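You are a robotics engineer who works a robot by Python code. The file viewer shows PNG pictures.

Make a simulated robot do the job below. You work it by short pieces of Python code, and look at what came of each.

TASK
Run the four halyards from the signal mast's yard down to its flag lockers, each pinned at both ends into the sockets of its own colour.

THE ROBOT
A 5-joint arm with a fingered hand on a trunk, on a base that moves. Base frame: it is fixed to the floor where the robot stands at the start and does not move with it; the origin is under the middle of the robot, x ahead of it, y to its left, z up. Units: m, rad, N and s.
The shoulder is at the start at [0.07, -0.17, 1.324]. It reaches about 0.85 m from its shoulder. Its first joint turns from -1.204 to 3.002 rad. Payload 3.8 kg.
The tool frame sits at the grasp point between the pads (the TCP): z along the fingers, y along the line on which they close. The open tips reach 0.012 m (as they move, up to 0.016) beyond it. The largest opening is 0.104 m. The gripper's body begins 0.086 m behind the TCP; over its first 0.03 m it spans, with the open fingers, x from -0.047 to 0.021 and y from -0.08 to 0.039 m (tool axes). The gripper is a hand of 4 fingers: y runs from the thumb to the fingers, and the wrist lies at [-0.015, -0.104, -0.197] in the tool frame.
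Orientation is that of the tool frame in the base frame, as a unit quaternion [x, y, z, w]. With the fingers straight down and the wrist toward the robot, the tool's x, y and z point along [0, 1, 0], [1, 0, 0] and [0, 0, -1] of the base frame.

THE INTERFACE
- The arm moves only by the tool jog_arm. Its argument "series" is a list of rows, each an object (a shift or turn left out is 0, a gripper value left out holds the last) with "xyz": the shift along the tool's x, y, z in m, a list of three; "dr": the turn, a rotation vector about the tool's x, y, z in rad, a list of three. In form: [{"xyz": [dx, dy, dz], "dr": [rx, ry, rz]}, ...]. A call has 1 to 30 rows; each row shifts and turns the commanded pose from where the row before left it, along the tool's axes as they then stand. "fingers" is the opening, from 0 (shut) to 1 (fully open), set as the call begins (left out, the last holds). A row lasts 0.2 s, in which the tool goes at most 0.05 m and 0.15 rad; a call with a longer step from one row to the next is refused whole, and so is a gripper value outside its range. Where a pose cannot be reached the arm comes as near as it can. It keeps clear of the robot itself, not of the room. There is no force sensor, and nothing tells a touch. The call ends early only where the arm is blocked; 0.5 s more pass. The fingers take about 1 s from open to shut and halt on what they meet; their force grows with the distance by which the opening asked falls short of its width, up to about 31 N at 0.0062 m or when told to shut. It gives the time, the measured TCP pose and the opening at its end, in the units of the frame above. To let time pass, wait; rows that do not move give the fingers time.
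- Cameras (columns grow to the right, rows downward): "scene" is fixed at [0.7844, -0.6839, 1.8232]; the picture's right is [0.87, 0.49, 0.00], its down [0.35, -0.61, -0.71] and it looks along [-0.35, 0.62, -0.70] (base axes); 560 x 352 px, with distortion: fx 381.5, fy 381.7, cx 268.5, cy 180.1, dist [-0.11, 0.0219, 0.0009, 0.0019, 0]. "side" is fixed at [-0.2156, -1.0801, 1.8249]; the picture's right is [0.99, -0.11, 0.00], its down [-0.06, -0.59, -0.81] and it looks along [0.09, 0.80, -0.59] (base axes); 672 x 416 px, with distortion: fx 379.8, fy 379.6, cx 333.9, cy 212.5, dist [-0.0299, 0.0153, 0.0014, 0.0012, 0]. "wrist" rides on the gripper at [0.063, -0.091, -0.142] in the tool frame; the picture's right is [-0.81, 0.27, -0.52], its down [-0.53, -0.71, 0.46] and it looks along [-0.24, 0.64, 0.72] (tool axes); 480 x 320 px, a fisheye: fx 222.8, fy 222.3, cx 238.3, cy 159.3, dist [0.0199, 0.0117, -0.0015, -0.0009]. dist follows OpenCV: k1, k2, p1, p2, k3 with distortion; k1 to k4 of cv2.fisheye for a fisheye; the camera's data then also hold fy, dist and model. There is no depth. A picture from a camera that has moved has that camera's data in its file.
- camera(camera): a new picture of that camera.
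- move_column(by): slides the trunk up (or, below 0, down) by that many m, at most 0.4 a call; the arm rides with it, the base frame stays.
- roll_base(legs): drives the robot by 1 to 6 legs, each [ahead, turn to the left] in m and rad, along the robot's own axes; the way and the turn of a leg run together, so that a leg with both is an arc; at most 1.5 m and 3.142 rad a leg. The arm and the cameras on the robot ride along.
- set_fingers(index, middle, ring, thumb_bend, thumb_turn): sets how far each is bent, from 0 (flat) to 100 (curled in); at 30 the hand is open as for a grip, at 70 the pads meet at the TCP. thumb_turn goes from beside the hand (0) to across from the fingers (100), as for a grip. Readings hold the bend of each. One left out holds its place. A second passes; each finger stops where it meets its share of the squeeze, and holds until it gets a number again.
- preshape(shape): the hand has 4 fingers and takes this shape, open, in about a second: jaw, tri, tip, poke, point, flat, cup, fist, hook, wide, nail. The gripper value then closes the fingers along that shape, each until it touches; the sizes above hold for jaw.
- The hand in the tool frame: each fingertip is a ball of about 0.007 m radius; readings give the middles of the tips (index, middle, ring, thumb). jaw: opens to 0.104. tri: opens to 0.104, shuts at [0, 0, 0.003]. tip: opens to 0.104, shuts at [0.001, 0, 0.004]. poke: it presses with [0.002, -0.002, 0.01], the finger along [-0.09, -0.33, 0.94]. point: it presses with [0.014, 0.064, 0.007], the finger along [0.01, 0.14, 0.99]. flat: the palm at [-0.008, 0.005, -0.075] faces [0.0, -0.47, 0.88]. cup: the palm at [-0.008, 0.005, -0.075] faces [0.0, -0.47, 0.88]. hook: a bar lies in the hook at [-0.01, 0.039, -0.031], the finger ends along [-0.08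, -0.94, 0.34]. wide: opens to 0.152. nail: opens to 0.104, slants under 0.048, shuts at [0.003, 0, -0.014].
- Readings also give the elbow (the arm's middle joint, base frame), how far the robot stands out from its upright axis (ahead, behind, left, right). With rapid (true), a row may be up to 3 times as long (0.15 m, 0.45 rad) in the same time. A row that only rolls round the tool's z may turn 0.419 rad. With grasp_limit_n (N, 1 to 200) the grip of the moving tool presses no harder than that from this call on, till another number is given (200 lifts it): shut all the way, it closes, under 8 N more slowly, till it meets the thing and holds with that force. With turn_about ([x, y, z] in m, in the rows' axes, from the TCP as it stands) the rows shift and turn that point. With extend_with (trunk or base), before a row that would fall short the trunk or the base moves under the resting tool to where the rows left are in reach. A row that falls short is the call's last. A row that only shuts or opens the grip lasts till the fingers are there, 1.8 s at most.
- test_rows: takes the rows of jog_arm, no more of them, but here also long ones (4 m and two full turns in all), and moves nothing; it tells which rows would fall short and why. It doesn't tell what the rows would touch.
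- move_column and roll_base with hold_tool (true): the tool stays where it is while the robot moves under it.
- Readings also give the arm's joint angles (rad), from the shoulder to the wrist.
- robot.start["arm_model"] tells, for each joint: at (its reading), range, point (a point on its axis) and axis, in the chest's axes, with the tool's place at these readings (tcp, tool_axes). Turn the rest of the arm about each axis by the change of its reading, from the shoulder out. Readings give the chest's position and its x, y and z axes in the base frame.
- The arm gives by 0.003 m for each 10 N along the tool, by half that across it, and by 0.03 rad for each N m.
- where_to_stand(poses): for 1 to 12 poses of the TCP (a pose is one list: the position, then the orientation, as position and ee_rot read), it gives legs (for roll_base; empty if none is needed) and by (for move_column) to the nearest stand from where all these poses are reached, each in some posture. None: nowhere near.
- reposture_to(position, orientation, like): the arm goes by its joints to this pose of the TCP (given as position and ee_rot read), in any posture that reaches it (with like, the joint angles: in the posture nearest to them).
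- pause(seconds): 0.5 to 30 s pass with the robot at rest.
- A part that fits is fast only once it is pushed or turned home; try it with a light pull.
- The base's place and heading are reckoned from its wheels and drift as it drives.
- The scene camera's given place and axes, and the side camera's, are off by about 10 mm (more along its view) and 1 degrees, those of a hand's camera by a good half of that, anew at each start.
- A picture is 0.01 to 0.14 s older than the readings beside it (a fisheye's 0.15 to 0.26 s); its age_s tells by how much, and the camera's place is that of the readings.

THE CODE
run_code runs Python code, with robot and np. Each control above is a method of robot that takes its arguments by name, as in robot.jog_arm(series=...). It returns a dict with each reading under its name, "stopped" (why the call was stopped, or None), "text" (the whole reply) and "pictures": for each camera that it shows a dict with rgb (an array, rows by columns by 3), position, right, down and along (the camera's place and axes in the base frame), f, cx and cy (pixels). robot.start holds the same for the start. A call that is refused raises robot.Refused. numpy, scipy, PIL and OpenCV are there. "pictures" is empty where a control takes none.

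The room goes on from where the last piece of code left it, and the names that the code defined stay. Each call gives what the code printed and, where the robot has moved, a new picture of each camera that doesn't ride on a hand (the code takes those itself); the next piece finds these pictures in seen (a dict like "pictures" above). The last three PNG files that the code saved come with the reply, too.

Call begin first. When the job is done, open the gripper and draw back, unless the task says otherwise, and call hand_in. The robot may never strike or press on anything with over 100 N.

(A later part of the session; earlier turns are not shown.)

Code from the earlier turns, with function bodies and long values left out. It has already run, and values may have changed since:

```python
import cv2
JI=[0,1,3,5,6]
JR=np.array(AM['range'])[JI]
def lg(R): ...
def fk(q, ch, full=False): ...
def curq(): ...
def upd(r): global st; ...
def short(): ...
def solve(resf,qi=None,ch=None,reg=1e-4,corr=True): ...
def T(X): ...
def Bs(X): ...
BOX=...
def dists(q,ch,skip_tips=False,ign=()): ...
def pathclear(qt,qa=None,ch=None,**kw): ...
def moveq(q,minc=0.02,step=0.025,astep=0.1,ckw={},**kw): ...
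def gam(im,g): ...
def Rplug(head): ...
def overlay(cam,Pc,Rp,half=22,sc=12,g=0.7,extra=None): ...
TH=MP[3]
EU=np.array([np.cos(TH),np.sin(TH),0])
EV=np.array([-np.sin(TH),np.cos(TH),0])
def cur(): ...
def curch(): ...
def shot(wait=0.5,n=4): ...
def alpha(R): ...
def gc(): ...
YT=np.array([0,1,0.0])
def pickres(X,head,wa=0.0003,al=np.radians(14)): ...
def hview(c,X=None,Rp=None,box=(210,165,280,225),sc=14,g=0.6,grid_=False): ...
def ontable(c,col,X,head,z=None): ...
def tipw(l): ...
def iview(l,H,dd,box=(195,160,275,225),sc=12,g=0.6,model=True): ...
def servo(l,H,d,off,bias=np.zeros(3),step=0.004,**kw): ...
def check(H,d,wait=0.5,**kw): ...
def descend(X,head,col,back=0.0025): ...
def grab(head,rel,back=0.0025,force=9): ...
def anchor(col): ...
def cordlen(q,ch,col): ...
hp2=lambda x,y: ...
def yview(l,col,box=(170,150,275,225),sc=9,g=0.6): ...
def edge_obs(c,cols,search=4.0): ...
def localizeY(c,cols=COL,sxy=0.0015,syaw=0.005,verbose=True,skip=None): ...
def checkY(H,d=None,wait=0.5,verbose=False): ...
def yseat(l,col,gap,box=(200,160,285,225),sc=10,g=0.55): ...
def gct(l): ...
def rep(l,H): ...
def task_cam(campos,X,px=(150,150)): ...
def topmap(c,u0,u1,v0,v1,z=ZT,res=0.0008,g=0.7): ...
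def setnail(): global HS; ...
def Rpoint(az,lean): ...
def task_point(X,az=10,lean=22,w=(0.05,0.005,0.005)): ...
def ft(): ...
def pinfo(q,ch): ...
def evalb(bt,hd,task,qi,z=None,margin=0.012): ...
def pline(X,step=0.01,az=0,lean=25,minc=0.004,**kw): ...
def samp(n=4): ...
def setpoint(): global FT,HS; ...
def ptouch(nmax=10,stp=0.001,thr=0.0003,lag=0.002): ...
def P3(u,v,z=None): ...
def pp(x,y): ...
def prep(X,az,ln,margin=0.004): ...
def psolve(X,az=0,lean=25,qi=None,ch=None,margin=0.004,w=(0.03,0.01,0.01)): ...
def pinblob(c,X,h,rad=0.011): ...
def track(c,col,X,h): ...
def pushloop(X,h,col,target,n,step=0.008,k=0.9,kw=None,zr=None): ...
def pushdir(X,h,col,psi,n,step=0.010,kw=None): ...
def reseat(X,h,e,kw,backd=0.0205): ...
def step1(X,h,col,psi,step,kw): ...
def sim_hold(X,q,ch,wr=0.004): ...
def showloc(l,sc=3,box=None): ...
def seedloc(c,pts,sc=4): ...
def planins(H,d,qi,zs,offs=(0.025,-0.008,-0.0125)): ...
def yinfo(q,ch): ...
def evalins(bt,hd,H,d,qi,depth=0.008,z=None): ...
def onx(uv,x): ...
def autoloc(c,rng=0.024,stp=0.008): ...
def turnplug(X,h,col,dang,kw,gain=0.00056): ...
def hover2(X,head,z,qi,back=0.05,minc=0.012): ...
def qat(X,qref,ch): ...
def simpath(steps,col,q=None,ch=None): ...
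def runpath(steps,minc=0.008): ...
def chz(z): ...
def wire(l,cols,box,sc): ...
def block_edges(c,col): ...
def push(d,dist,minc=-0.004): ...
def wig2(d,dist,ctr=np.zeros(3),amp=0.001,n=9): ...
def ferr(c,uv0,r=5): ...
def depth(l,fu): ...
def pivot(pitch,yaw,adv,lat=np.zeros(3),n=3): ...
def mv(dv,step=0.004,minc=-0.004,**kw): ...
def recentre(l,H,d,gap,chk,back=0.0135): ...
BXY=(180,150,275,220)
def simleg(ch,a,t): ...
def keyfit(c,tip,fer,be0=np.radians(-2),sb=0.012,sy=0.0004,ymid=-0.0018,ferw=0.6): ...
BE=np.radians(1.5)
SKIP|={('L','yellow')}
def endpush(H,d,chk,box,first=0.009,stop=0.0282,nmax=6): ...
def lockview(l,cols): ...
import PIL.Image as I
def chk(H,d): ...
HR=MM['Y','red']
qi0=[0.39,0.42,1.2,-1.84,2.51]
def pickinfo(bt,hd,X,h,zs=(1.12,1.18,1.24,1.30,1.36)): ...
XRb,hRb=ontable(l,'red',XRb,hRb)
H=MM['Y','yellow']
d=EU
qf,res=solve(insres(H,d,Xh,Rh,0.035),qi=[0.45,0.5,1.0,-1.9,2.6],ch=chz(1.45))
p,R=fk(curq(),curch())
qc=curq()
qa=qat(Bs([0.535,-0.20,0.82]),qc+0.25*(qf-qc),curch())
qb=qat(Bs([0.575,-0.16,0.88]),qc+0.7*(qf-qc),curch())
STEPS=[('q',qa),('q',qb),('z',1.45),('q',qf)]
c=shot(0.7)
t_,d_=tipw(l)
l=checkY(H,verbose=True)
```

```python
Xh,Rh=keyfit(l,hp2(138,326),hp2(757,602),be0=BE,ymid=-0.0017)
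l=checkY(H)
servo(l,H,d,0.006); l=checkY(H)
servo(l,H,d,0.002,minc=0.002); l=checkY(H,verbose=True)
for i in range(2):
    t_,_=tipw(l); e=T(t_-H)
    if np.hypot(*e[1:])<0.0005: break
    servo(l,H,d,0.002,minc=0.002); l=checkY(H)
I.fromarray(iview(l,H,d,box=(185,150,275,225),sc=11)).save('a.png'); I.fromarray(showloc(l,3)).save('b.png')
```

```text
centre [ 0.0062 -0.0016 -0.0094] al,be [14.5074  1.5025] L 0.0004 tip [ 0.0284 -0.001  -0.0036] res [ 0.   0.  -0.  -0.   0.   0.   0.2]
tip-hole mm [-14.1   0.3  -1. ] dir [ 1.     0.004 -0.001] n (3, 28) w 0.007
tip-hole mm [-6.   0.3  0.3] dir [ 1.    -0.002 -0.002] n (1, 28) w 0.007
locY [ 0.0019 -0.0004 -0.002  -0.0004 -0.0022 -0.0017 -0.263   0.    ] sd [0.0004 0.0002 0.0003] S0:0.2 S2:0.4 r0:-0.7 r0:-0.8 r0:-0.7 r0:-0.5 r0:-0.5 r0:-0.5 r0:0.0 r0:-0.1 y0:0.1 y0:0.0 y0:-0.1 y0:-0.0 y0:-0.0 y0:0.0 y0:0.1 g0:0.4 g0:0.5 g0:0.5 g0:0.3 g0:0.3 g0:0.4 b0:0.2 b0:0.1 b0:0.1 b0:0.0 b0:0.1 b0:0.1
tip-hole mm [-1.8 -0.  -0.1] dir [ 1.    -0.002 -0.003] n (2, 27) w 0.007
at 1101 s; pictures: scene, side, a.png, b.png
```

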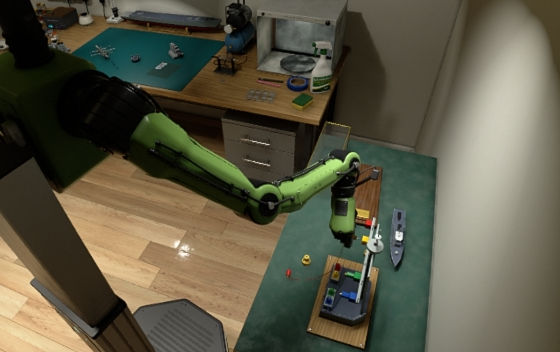

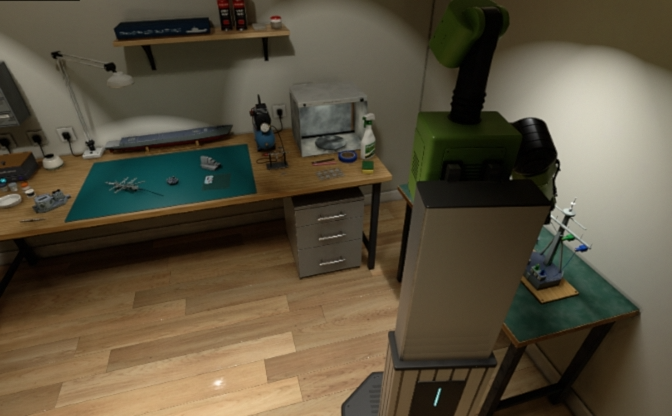

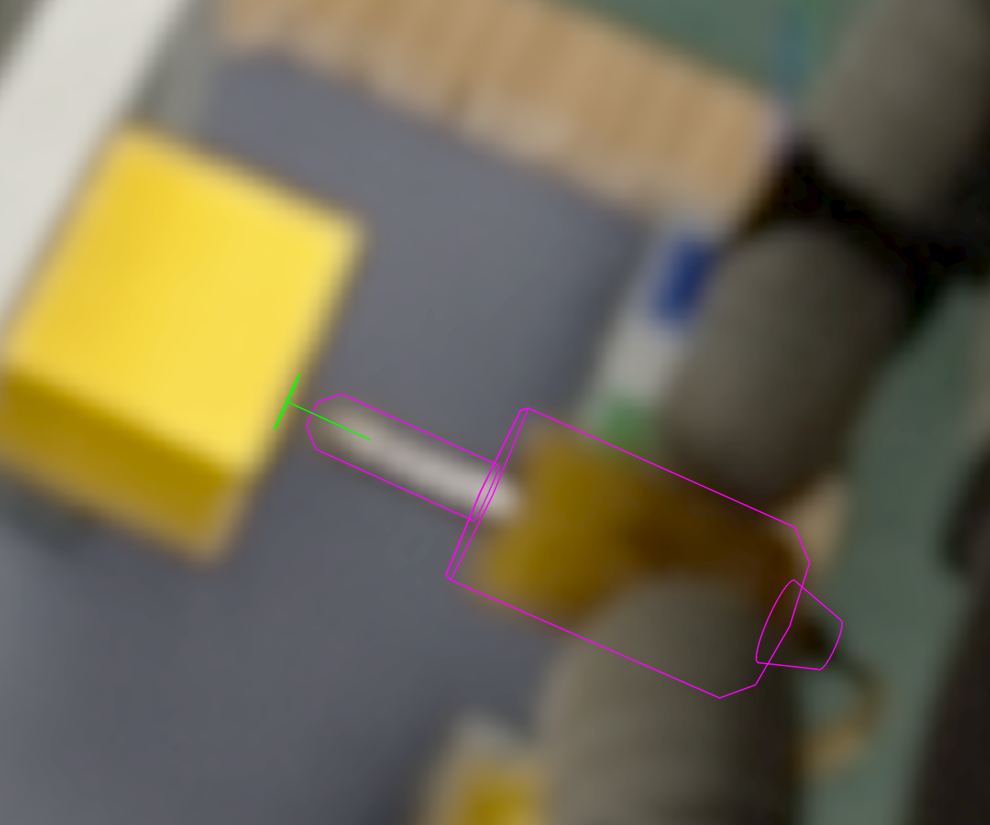

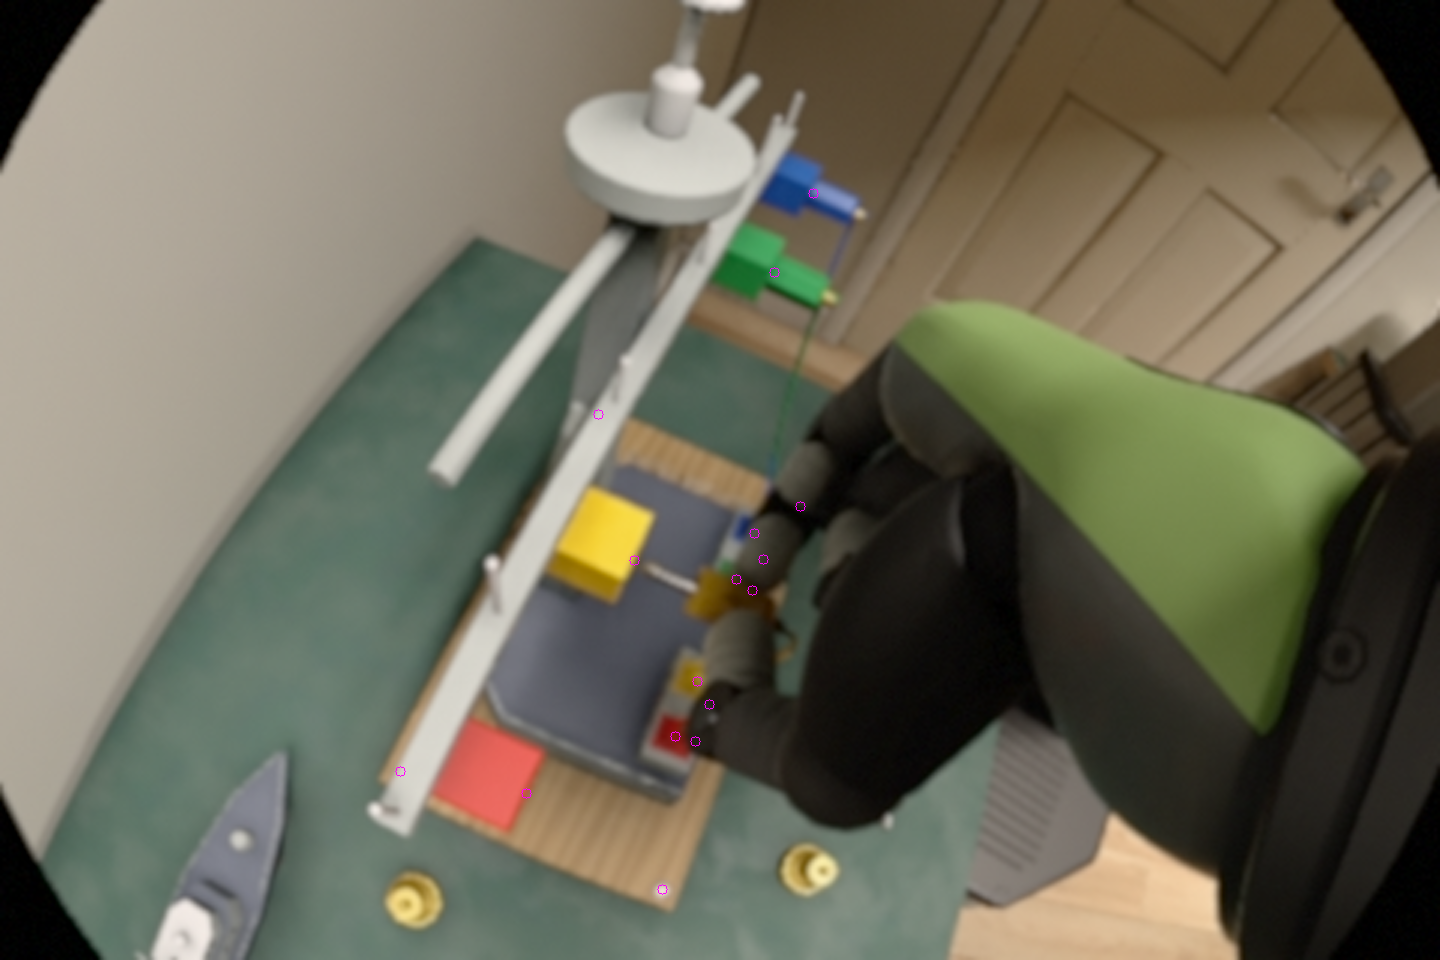

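```python
bx=(195,160,275,225)
servo(l,H,d,-0.0028,step=0.002,minc=0); l=checkY(H); ims=[iview(l,H,d,box=bx,sc=8)]
push(d,0.0025); l=checkY(H); ims.append(iview(l,H,d,box=bx,sc=8))
I.fromarray(np.hstack(ims)).save('a.png')
```

```text
tip-hole mm [ 3.  -0.6 -0.6] dir [ 1.    -0.005  0.003] n (2, 27) w 0.0071
tip-hole mm [ 4.6 -0.1 -0.7] dir [ 1.    -0.007  0.002] n (2, 27) w 0.0074
at 1104 s; pictures: scene, side, a.png
```

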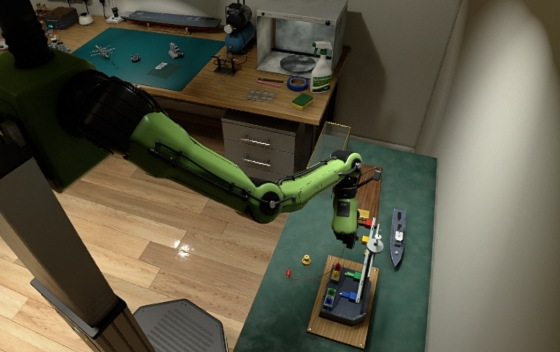

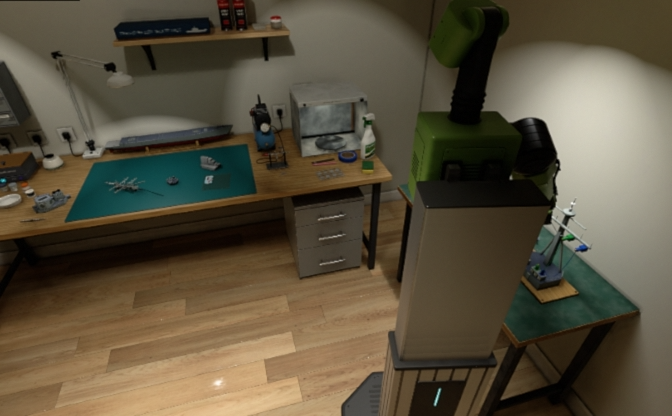

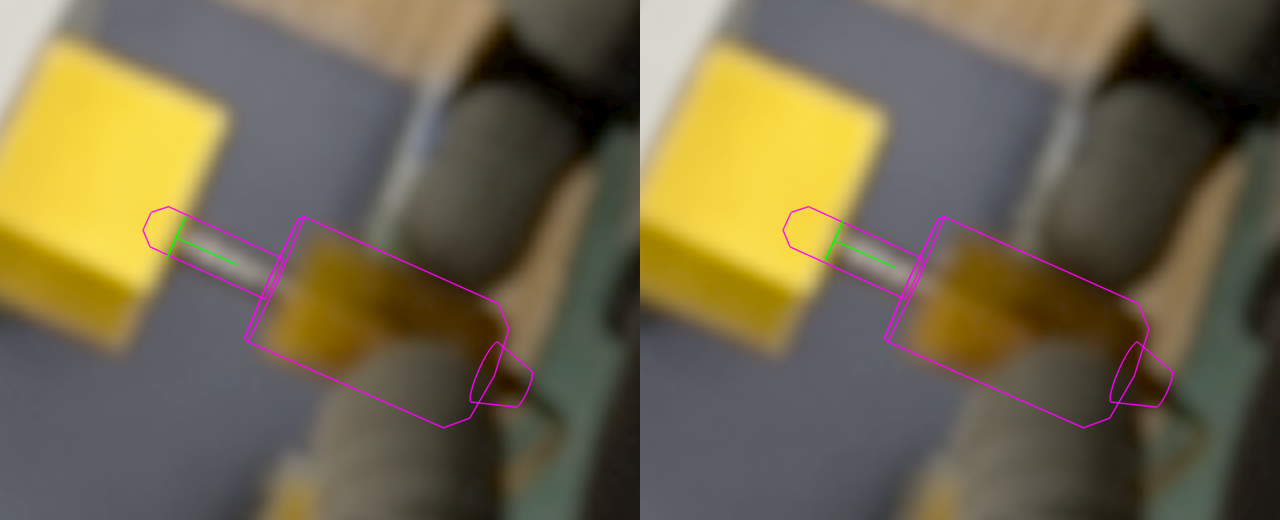

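```python
servo(l,H,d,-0.0068,step=0.002,minc=-0.004); l=checkY(H); ims=[ims[-1],iview(l,H,d,box=bx,sc=8)]
I.fromarray(np.hstack(ims)).save('a.png')
```

```text
tip-hole mm [ 7.3 -0.5 -0.1] dir [1.    0.001 0.002] n (2, 27) w 0.0066
at 1105 s; pictures: scene, side, a.png
```

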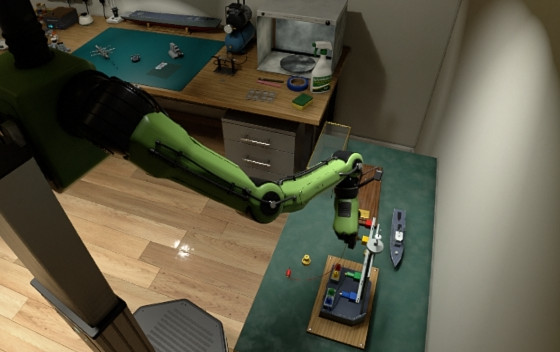

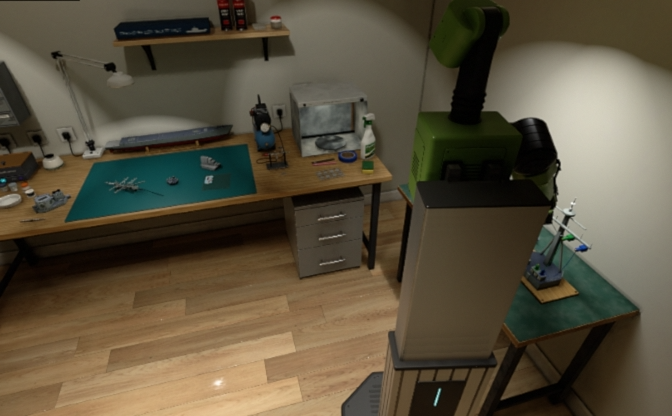

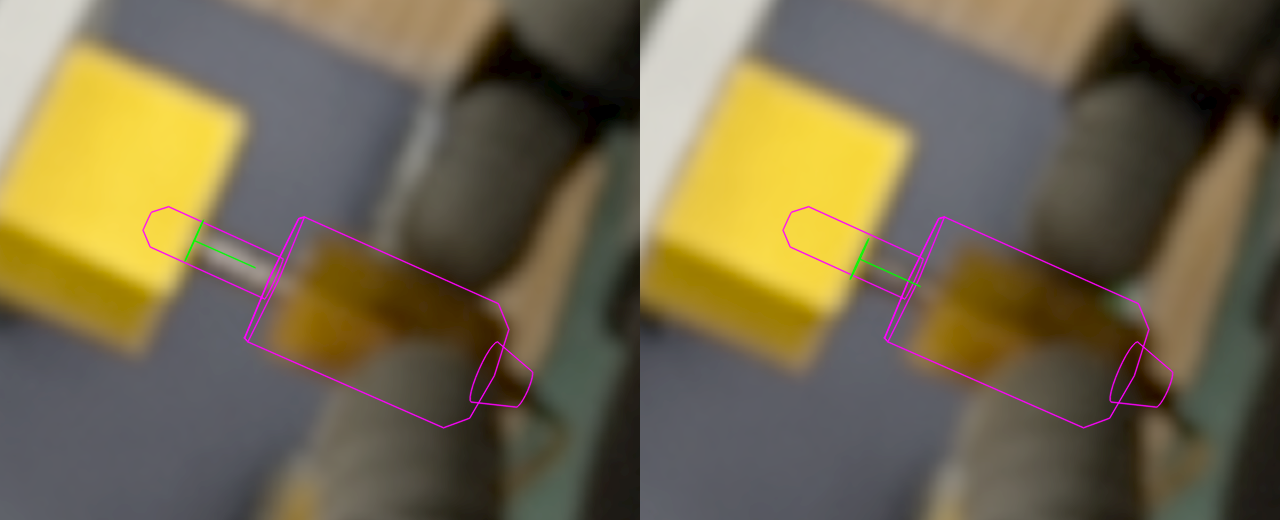

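```python
servo(l,H,d,-0.0092,step=0.002,minc=-0.004); l=checkY(H); ims=[ims[-1],iview(l,H,d,box=bx,sc=8)]
I.fromarray(np.hstack(ims)).save('a.png'); rep(l,H)
```

```text
tip-hole mm [ 8.5 -0.   0.1] dir [1.    0.001 0.001] n (2, 27) w 0.0069
GC-hole mm [-19.5  -1.3   4.2] tool [-17.7   0.2  -9.1]
at 1106 s; pictures: scene, side, a.png
```

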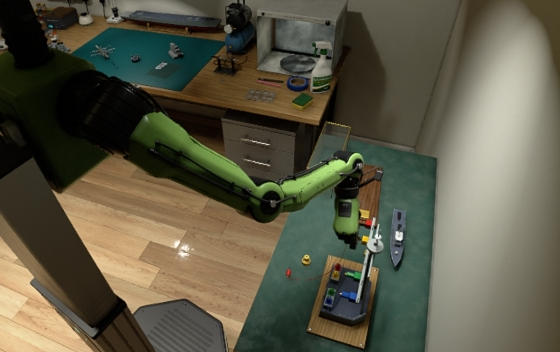

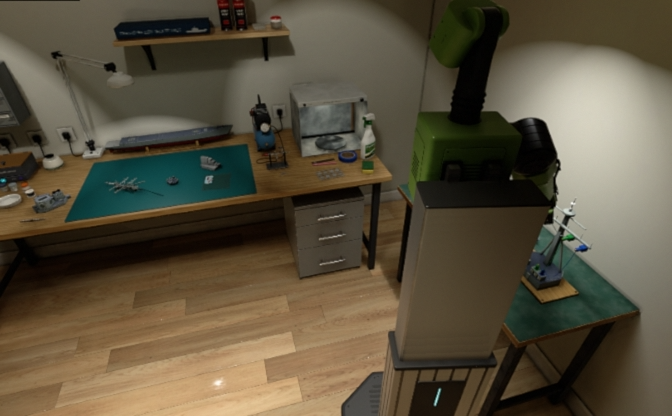

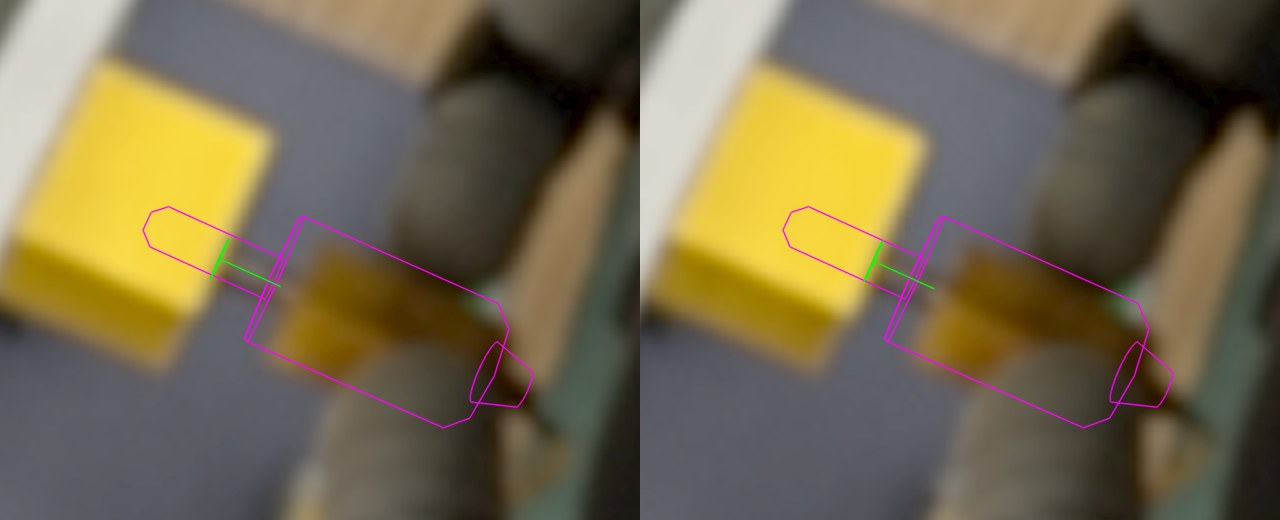

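```python
upd(robot.jog_arm(series=[{}],fingers=0.17)); l=checkY(H); ims=[yseat(l,'yellow',0.005,box=BXY,sc=6)]
mv(-d*0.013,step=0.003); l=checkY(H); rep(l,H); ims.append(yseat(l,'yellow',0.005,box=BXY,sc=6))
mv(-d*0.013,step=0.003); l=checkY(H); rep(l,H); ims.append(yseat(l,'yellow',0.005,box=BXY,sc=6))
I.fromarray(np.hstack(ims)).save('a.png')
```

```text
tip-hole mm [9.4 0.6 0.7] dir [1.    0.001 0.001] n (2, 27) w 0.0177
tip-hole mm [-3.2  0.3  0.1] dir [ 1.     0.004 -0.005] n (2, 28) w 0.0178
GC-hole mm [-31.2  -1.    4.5] tool [-29.1  -0.4 -12.1]
tip-hole mm [-17.3   0.3   0.2] dir [ 1.     0.008 -0.   ] n (2, 28) w 0.0178
GC-hole mm [-45.3  -1.1   4.4] tool [-42.7  -0.7 -15.7]
at 1112 s; pictures: scene, side, a.png
```

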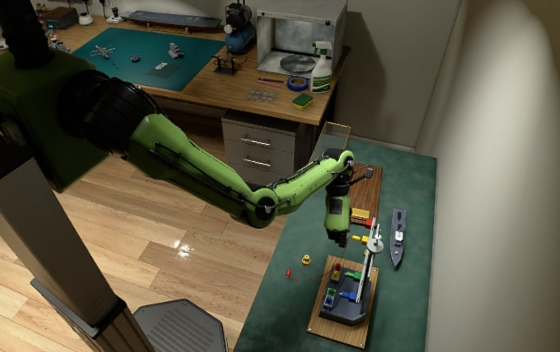

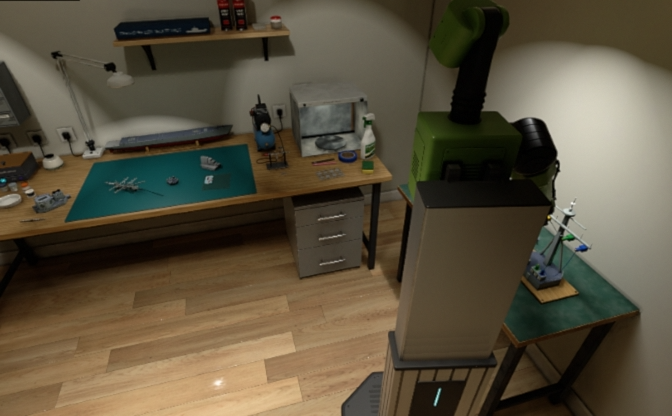

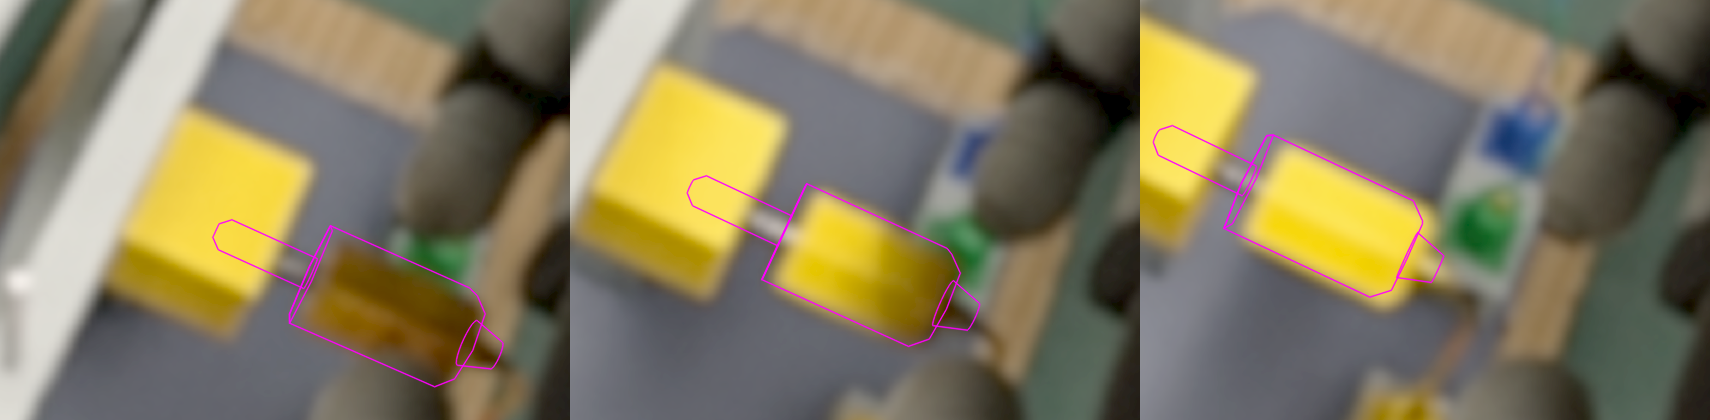

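```python
upd(robot.jog_arm(series=[{}],fingers=0.0,grasp_limit_n=8))
def chkY(H,d):
    c=shot(0.5); return localizeY(c,sxy=0.003,verbose=False)
l=chkY(H,d); rep(l,H)
l=recentre(l,H,d,0.006,chkY,back=0.036); rep(l,H); ims=[yseat(l,'yellow',0.005,box=BXY,sc=6)]
for s_ in (0.008,0.003):
    push(d,s_); l=chkY(H,d); rep(l,H); ims.append(yseat(l,'yellow',0.0,box=BXY,sc=6))
I.fromarray(np.hstack(ims)).save('a.png')
```

```text
GC-hole mm [-45.1  -1.    4.5] tool [-42.5  -0.8 -15.7]
recentre [ 1.9 -0.4  5.2]
recentre [-0.4 -0.8 -0.1]
left [-0.1  0.6 -0.5]
GC-hole mm [-41.8   0.6  -0.4] tool [-40.6  -1.8  -9.8]
GC-hole mm [-36.1   1.3   0.8] tool [-34.7  -2.5  -9.5]
GC-hole mm [-33.6   1.2   0.9] tool [-32.3  -2.3  -9.2]
at 1119 s; pictures: scene, side, a.png
```

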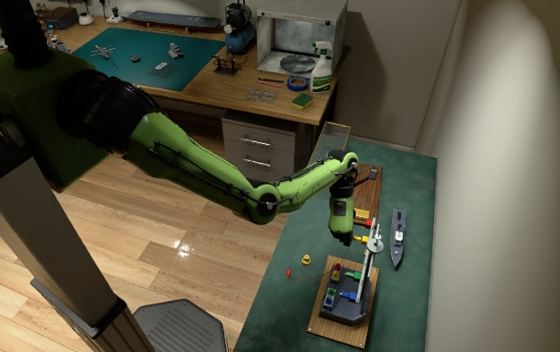

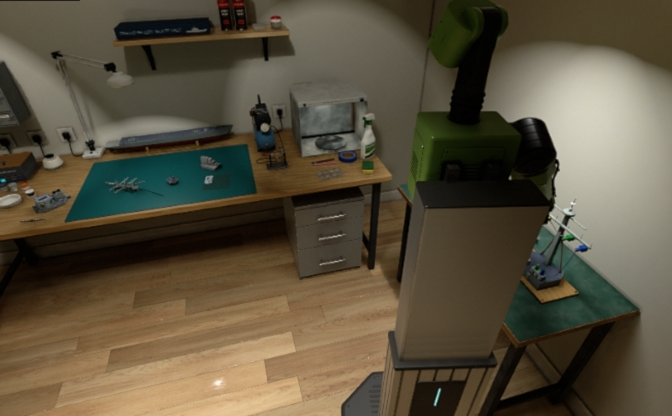

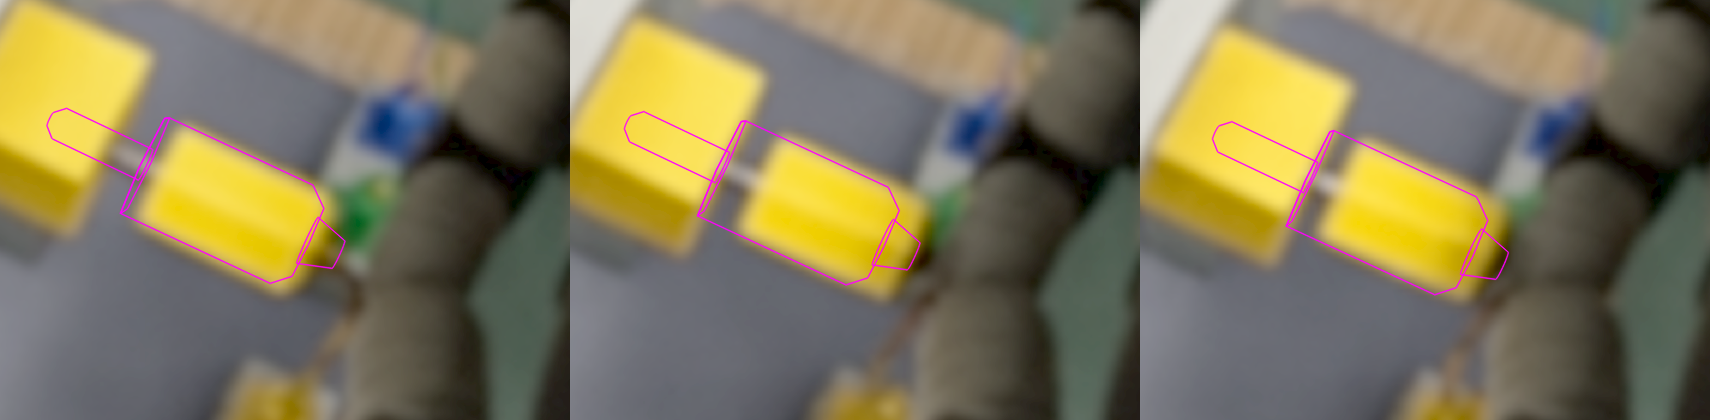

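```python
ims=[]; last=0.0336
for i in range(4):
    mv(d*0.003-EV*0.0003*(i<2),step=0.002); l=chkY(H,d); rep(l,H); g=-(gct(l)-H)@d; ims.append(yseat(l,'yellow',0.0,box=BXY,sc=5))
    if g<0.0282 or (g<0.0295 and last-g<0.0008): break
    last=g
I.fromarray(np.hstack(ims)).save('a.png')
```

```text
GC-hole mm [-29.5   1.2   1.3] tool [-28.3  -2.3  -8.5]
GC-hole mm [-27.    0.8   1.2] tool [-25.8  -1.8  -7.8]
at 1124 s; pictures: scene, side, a.png
```

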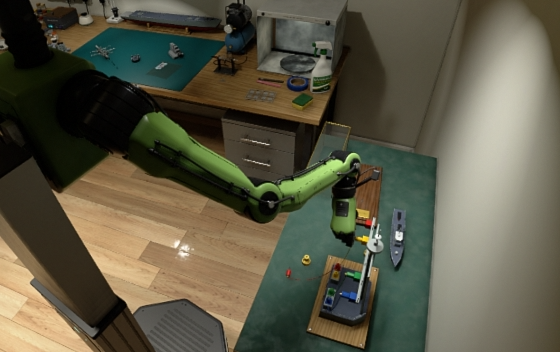

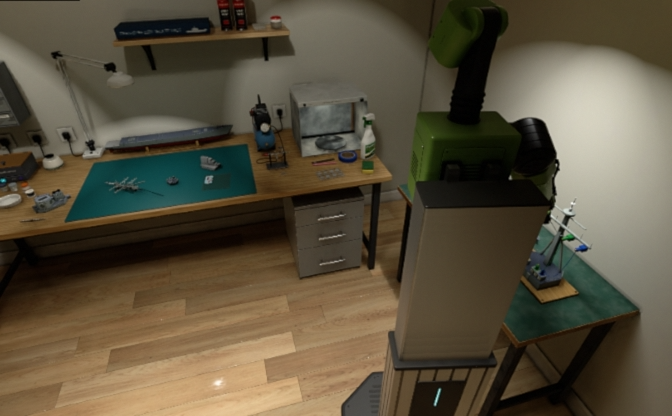

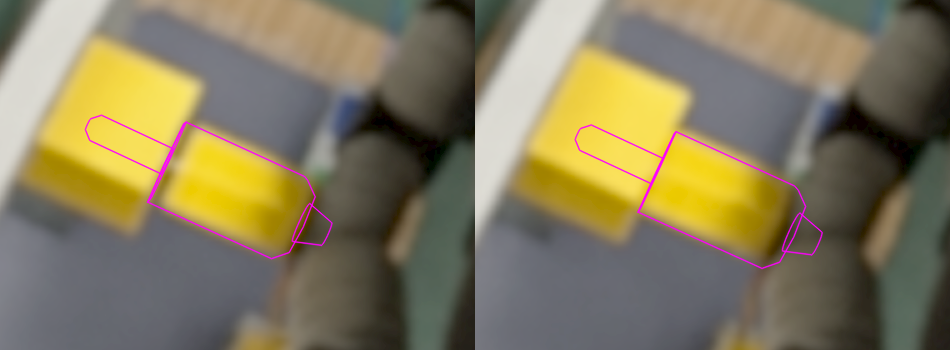

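```python
push(d,0.002); l=chkY(H,d); rep(l,H)
mv(-d*0.018); l=chkY(H,d); rep(l,H)
I.fromarray(yseat(l,'yellow',0.0,box=(180,145,275,220),sc=10)).save('a.png')
I.fromarray(cv2.resize(gam(l['rgb'],0.8)[30:280,130:330],None,fx=5,fy=5,interpolation=cv2.INTER_CUBIC)).save('b.png')
```

```text
GC-hole mm [-26.6   0.7   0.9] tool [-25.6  -1.7  -7.4]
  line off [-0.0042 -0.0012  0.    ]
GC-hole mm [-40.    0.   -0.1] tool [-38.7  -1.2 -10. ]
at 1127 s; pictures: scene, side, a.png, b.png
```

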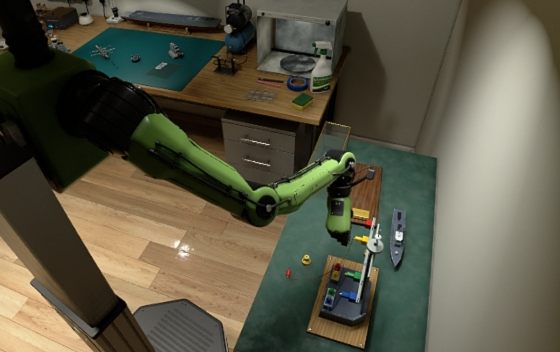

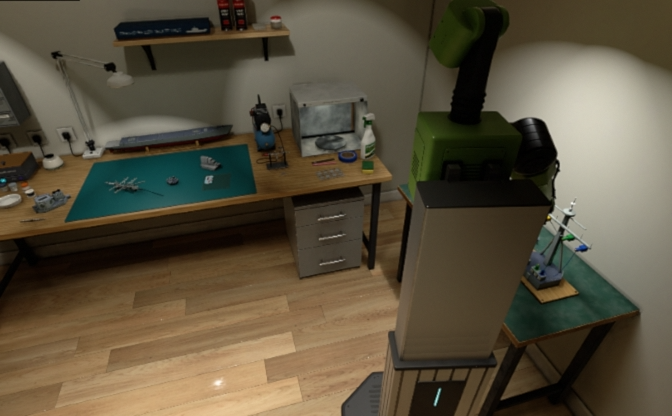

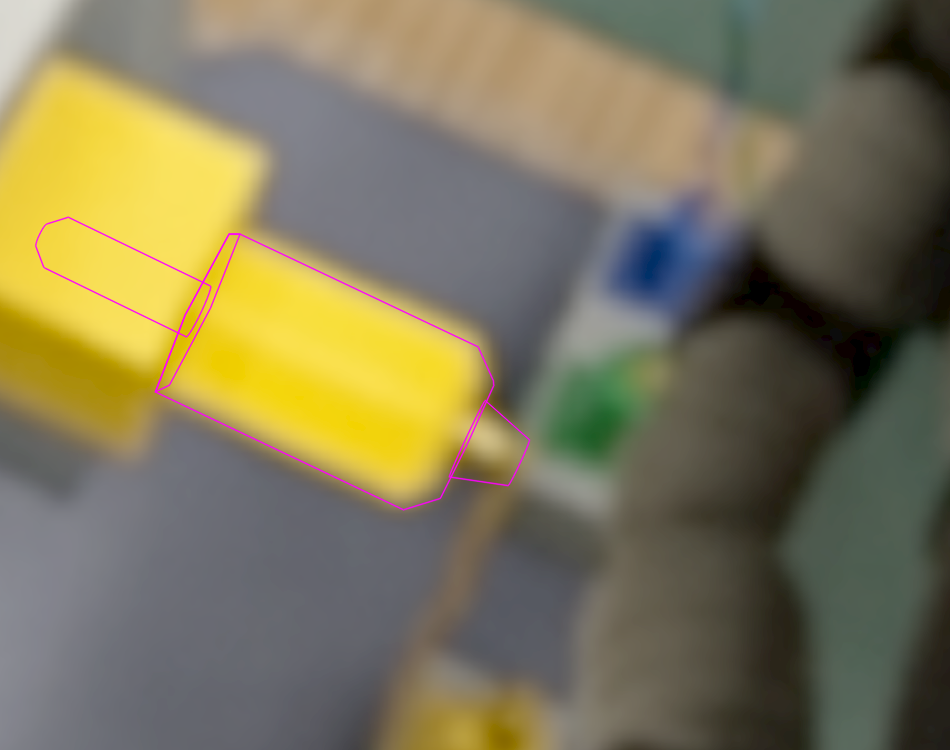

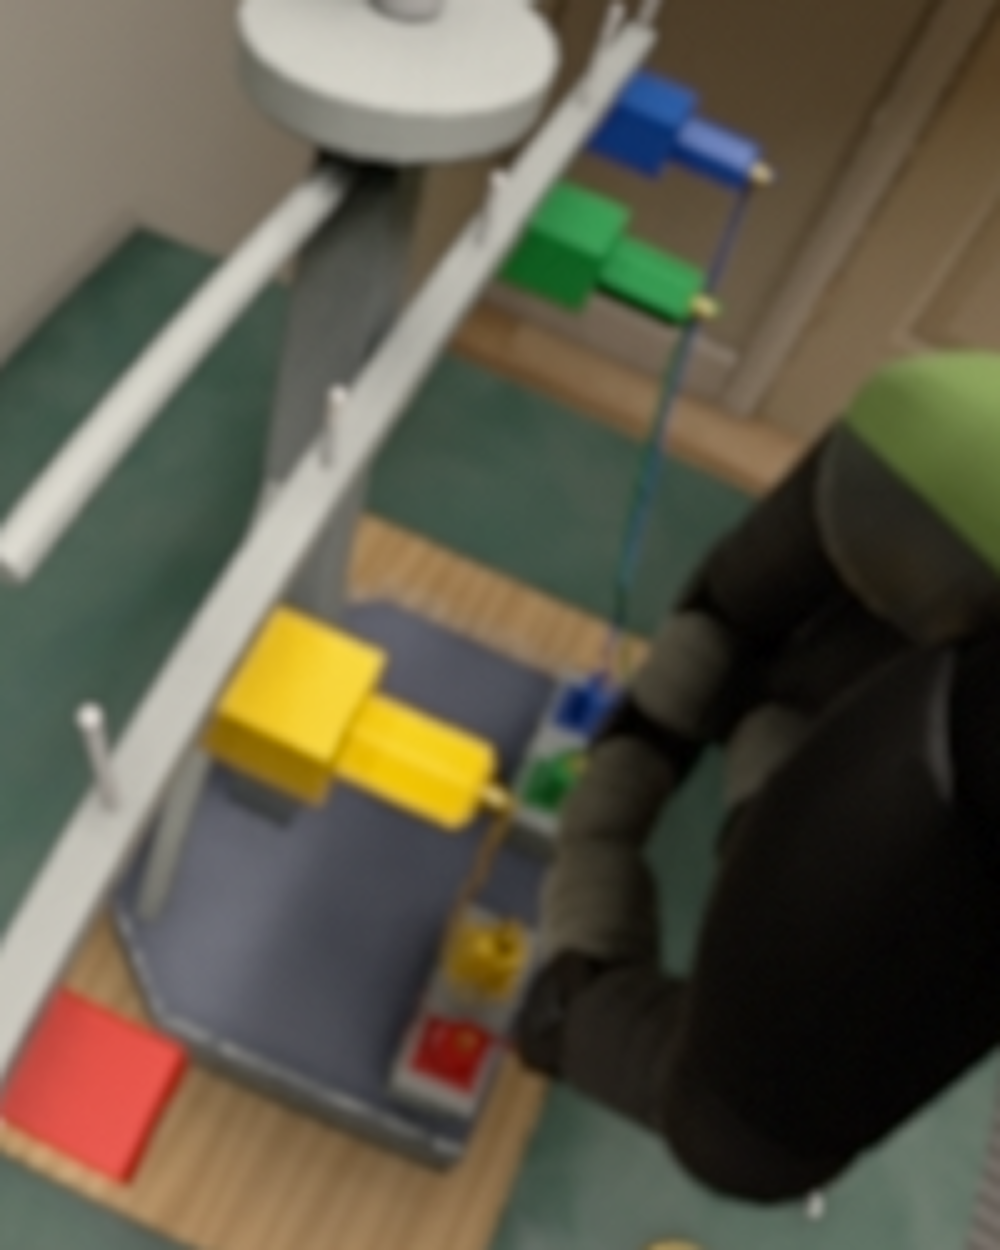

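```python
SKIP|={('Y','yellow')}; BUSY=set()
BOX['p_yyellow']=(np.array([0.655,-0.1363,0.953]),np.array([0.686,-0.1213,0.968]))
mv(-d*0.03,step=0.01)
qv=qat(Bs([0.52,-0.16,0.95]),np.array([-0.2,0.5,1.9,-1.5,1.7]),curch()); print(qv,pathclear(curq(),qv))
moveq(qv,minc=0.025,step=0.03,astep=0.14)
upd(robot.jog_arm(series=[{}],fingers=0.26,grasp_limit_n=9))
for dh in (0,-2,-4):
  for z in (1.07,1.08,1.09,1.10,1.11,1.12):
    ch=chz(z); ch[3]+=np.radians(dh)
    q,res=solve(pickres(XRb+[0,0,0.002],hRb),qi=[-0.1,0.6,1.9,-1.2,1.5],ch=ch); R=fk(q,ch)[1]; sd,ks=dists(q,ch); sd=sd[8:]; ii,jj=np.unravel_index(sd.argmin(),sd.shape)
    print(dh,z,q.round(2),alpha(R).round(1),np.abs(res[:6]).max().round(4),sd.min().round(3),ii+8,ks[jj])
q,ch,e=evalins(T(np.r_[curch()[:2],0])[:2],np.degrees(curch()[3]-TH),HR,EU,qi0); yinfo(q,ch)
```

```text
[-0.2361  0.5336  1.8804 -1.5334  1.7005] (np.float64(0.0324), 0, 'p_yyellow')
0 1.07 [-0.56  0.99  2.44 -1.45  2.18] 28.7 0.0 0.017 8 table
0 1.08 [-0.53  0.92  2.42 -1.47  2.08] 26.6 0.0 0.018 8 table
0 1.09 [-0.49  0.85  2.39 -1.51  1.98] 24.0 0.0 0.02 11 table
0 1.1 [-0.43  0.78  2.36 -1.57  1.85] 19.8 0.0 0.021 11 table
0 1.11 [-0.36  0.71  2.32 -1.65  1.72] 14.9 0.0007 0.022 11 table
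0 1.12 [-0.37  0.69  2.3  -1.62  1.71] 14.6 0.0019 0.023 11 table
-2 1.07 [-0.48  0.88  2.43 -1.47  2.02] 28.3 0.0 0.017 8 table
-2 1.08 [-0.44  0.81  2.41 -1.52  1.91] 25.3 0.0 0.019 11 table
-2 1.09 [-0.34  0.7   2.37 -1.65  1.71] 18.1 0.0 0.021 11 table
-2 1.1 [-0.34  0.69  2.34 -1.62  1.7 ] 17.7 0.0012 0.022 11 table
-2 1.11 [-0.35  0.68  2.32 -1.6   1.69] 17.4 0.0023 0.022 11 table
-2 1.12 [-0.35  0.66  2.29 -1.57  1.68] 17.1 0.0034 0.023 11 table
-4 1.07 [-0.22  0.63  2.4  -1.78  1.56] 15.7 0.0 0.022 11 table
-4 1.08 [-0.31  0.68  2.39 -1.63  1.69] 21.0 0.0004 0.021 11 table
-4 1.09 [-0.32  0.66  2.36 -1.6   1.68] 20.6 0.0015 0.021 11 table
-4 1.1 [-0.32  0.65  2.34 -1.57  1.67] 20.3 0.0025 0.022 11 table
-4 1.11 [-0.33  0.64  2.31 -1.54  1.66] 20.0 0.0036 0.023 11 table
-4 1.12 [-0.34  0.63  2.28 -1.51  1.65] 19.7 0.0046 0.023 11 table
  q [ 0.67  0.51  0.77 -1.8   2.6 ] z 1.42 y [-0.   -0.98 -0.19] z [ 0.19  0.18 -0.96] [(3, 'p_yyellow', 0.006)]
at 1133 s; pictures: scene, side
```

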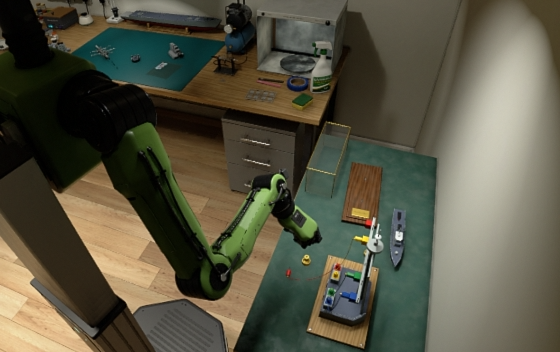

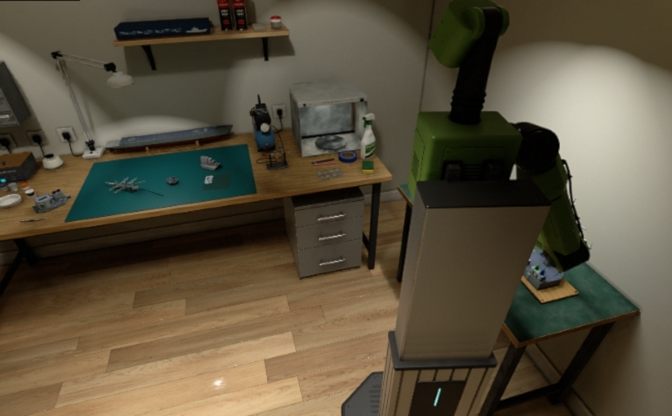

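```python
pickres.__defaults__=(0.03,np.radians(14.5))
for z in (1.10,1.11):
  ch=chz(z); q=np.array([-0.36,0.71,2.32,-1.65,1.72])
  for up in (0.002,0.008,0.02,0.04):
    q,res=solve(pickres(XRb+[0,0,up],hRb),qi=q,ch=ch); p,R,pts,axs=fk(q,ch,True); sd,ks=dists(q,ch)
    print(z,up,q.round(2),'a',alpha(R).round(1),'res',(res[3:6]*573).round(1),'elbow',T(pts[2]).round(2),'wrist',T(pts[3]).round(2),[(i,ks[sd[i].argmin()],round(float(sd[i].min()),3)) for i in range(8,len(sd)) if sd[i].min()<0.05])
print(JR)
```

```text
1.1 0.002 [-0.35  0.71  2.35 -1.69  1.71] a 14.5 res [ 0.  -0.1  0.3] elbow [ 0.44 -0.5   0.85] wrist [ 0.39 -0.23  0.9 ] [(8, 'table', 0.029), (9, 'table', 0.04), (11, 'table', 0.021), (12, 'table', 0.04)]
1.1 0.008 [-0.34  0.72  2.36 -1.72  1.71] a 14.3 res [ 0.  -0.2  0.6] elbow [ 0.45 -0.5   0.85] wrist [ 0.39 -0.23  0.9 ] [(8, 'table', 0.035), (9, 'table', 0.046), (11, 'table', 0.027), (12, 'table', 0.045)]
1.1 0.02 [-0.31  0.72  2.39 -1.78  1.68] a 13.3 res [ 0.1 -0.4  1.4] elbow [ 0.45 -0.49  0.85] wrist [ 0.38 -0.22  0.92] [(8, 'table', 0.048), (11, 'table', 0.039)]
1.1 0.04 [-0.22  0.7   2.42 -1.93  1.59] a 9.6 res [ 0.1 -0.7  2.2] elbow [ 0.45 -0.47  0.84] wrist [ 0.38 -0.21  0.94] []
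1.11 0.002 [-0.36  0.71  2.32 -1.65  1.71] a 14.6 res [-0.   0.1 -0.4] elbow [ 0.44 -0.5   0.86] wrist [ 0.39 -0.23  0.9 ] [(8, 'table', 0.029), (9, 'table', 0.04), (11, 'table', 0.022), (12, 'table', 0.04)]
1.11 0.008 [-0.35  0.71  2.34 -1.68  1.71] a 14.5 res [-0.  0. -0.] elbow [ 0.44 -0.5   0.86] wrist [ 0.39 -0.23  0.91] [(8, 'table', 0.035), (9, 'table', 0.046), (11, 'table', 0.028), (12, 'table', 0.046)]
1.11 0.02 [-0.33  0.72  2.37 -1.73  1.71] a 14.2 res [ 0.1 -0.2  0.8] elbow [ 0.45 -0.5   0.86] wrist [ 0.39 -0.23  0.92] [(8, 'table', 0.047), (11, 'table', 0.039)]
1.11 0.04 [-0.27  0.71  2.4  -1.85  1.64] a 11.7 res [ 0.1 -0.6  1.9] elbow [ 0.45 -0.48  0.85] wrist [ 0.38 -0.22  0.94] []
[[-1.1519  2.9671]
 [-0.17    2.5656]
 [ 0.0349  2.5133]
 [-2.0071  2.0071]
 [-3.002   3.002 ]]
at 1133 s; pictures: none, as the robot has not moved
```

```python
hover2(XRb,hRb,1.107,[-0.36,0.71,2.32,-1.65,1.72],back=0.036)
c=shot(0.6); Xn,hn=ontable(c,'red',XRb,hRb); print(T(Xn),np.degrees(hn-TH),T(gc()))
I.fromarray(overlay(c,Xn,Rplug(hn),45,8,g=0.6)).save('a.png'); I.fromarray(cv2.resize(gam(c['rgb'],0.7),None,fx=2,fy=2)).save('b.png')
```

```text
grasp q [-0.3562  0.7086  2.3304 -1.6643  1.7149] alpha 14.6 0.0004 (np.float64(-0.0007), 2, 'table')
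t 1138.5 p [ 0.4872 -0.0723  0.7408] q [-0.305  0.674  2.424 -1.787  1.672] ch [ 0.1286 -0.4073  1.1085  1.5068] w 0.0273 stop None
[ 0.4887 -0.1589  0.7263] 93.35362117512658 [ 0.469  -0.1534  0.7556]
at 1139 s; pictures: scene, side, a.png, b.png
```

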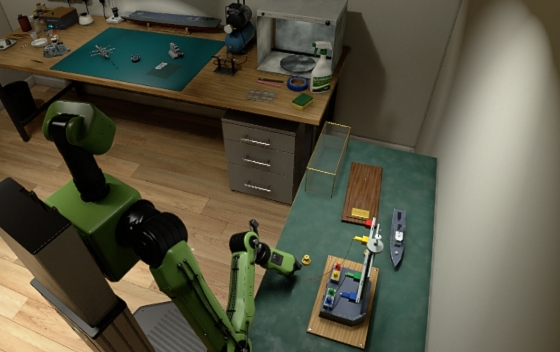

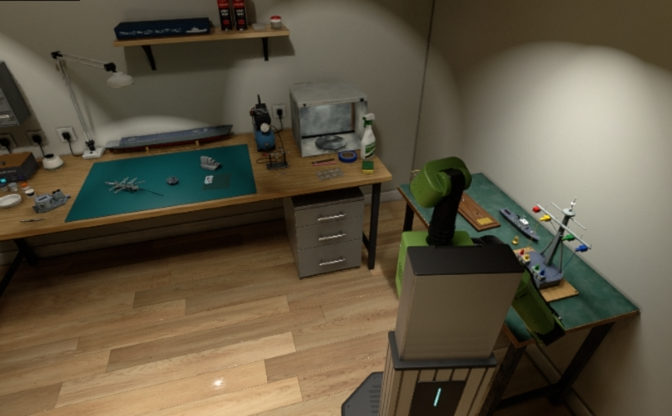

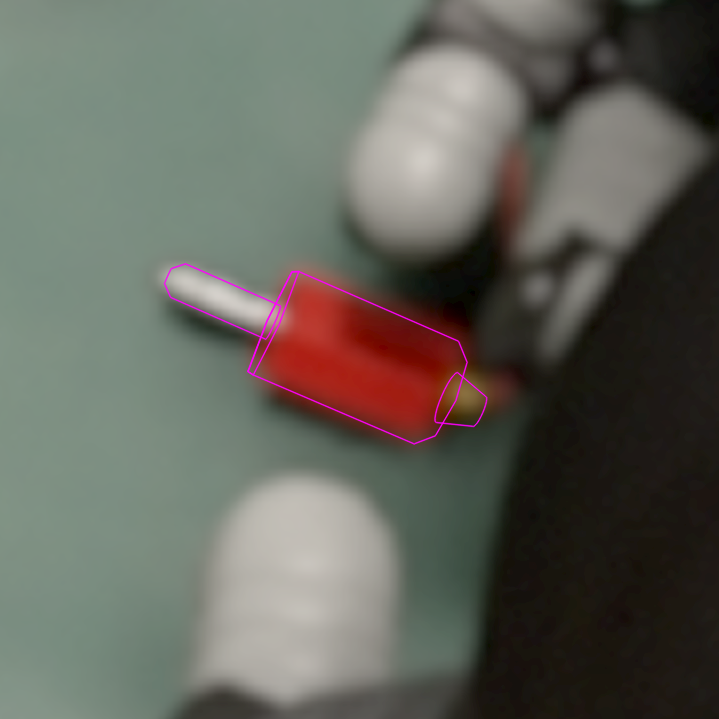

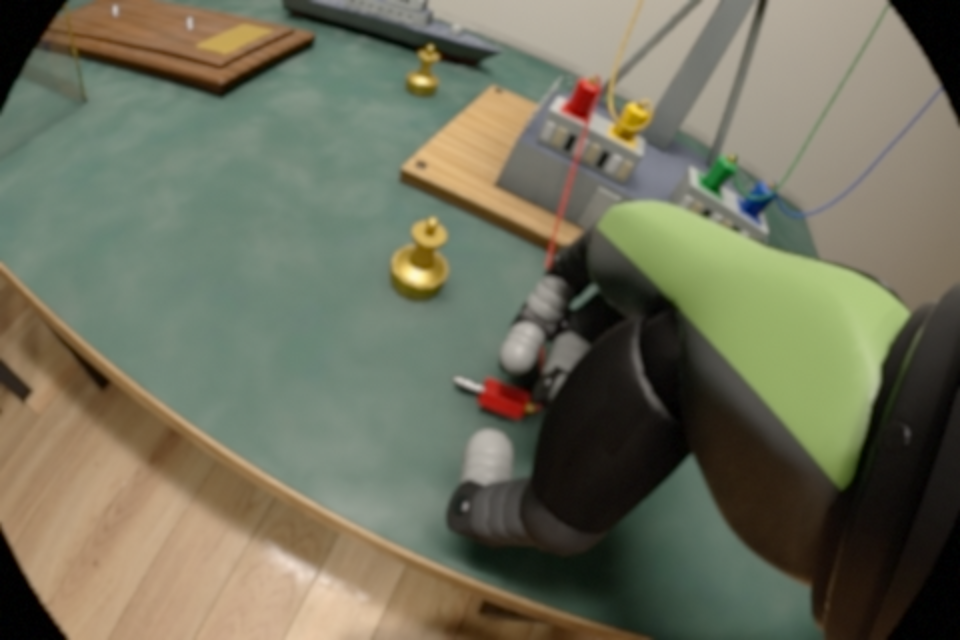

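```python
head=TH+np.radians(94.5)
X2,h2,rel,im=descend(Xn,head,'red'); I.fromarray(im).save('a.png'); print(T(X2),np.degrees(h2-TH)); short()
R=cur()[1]; print(T(R@YT))
```

```text
rel [ 0.0033 -0.0008 -0.0078] dhead 0.9 alpha 14.2
[ 0.49   -0.1587  0.7263] 95.36810860477766
t 1141.6 p [ 0.5093 -0.0776  0.7192] q [-0.365  0.724  2.347 -1.679  1.721] ch [ 0.1285 -0.4073  1.1086  1.5068] w 0.0273 stop None
[0.9972 0.0752 0.0053]
at 1142 s; pictures: scene, side, a.png
```

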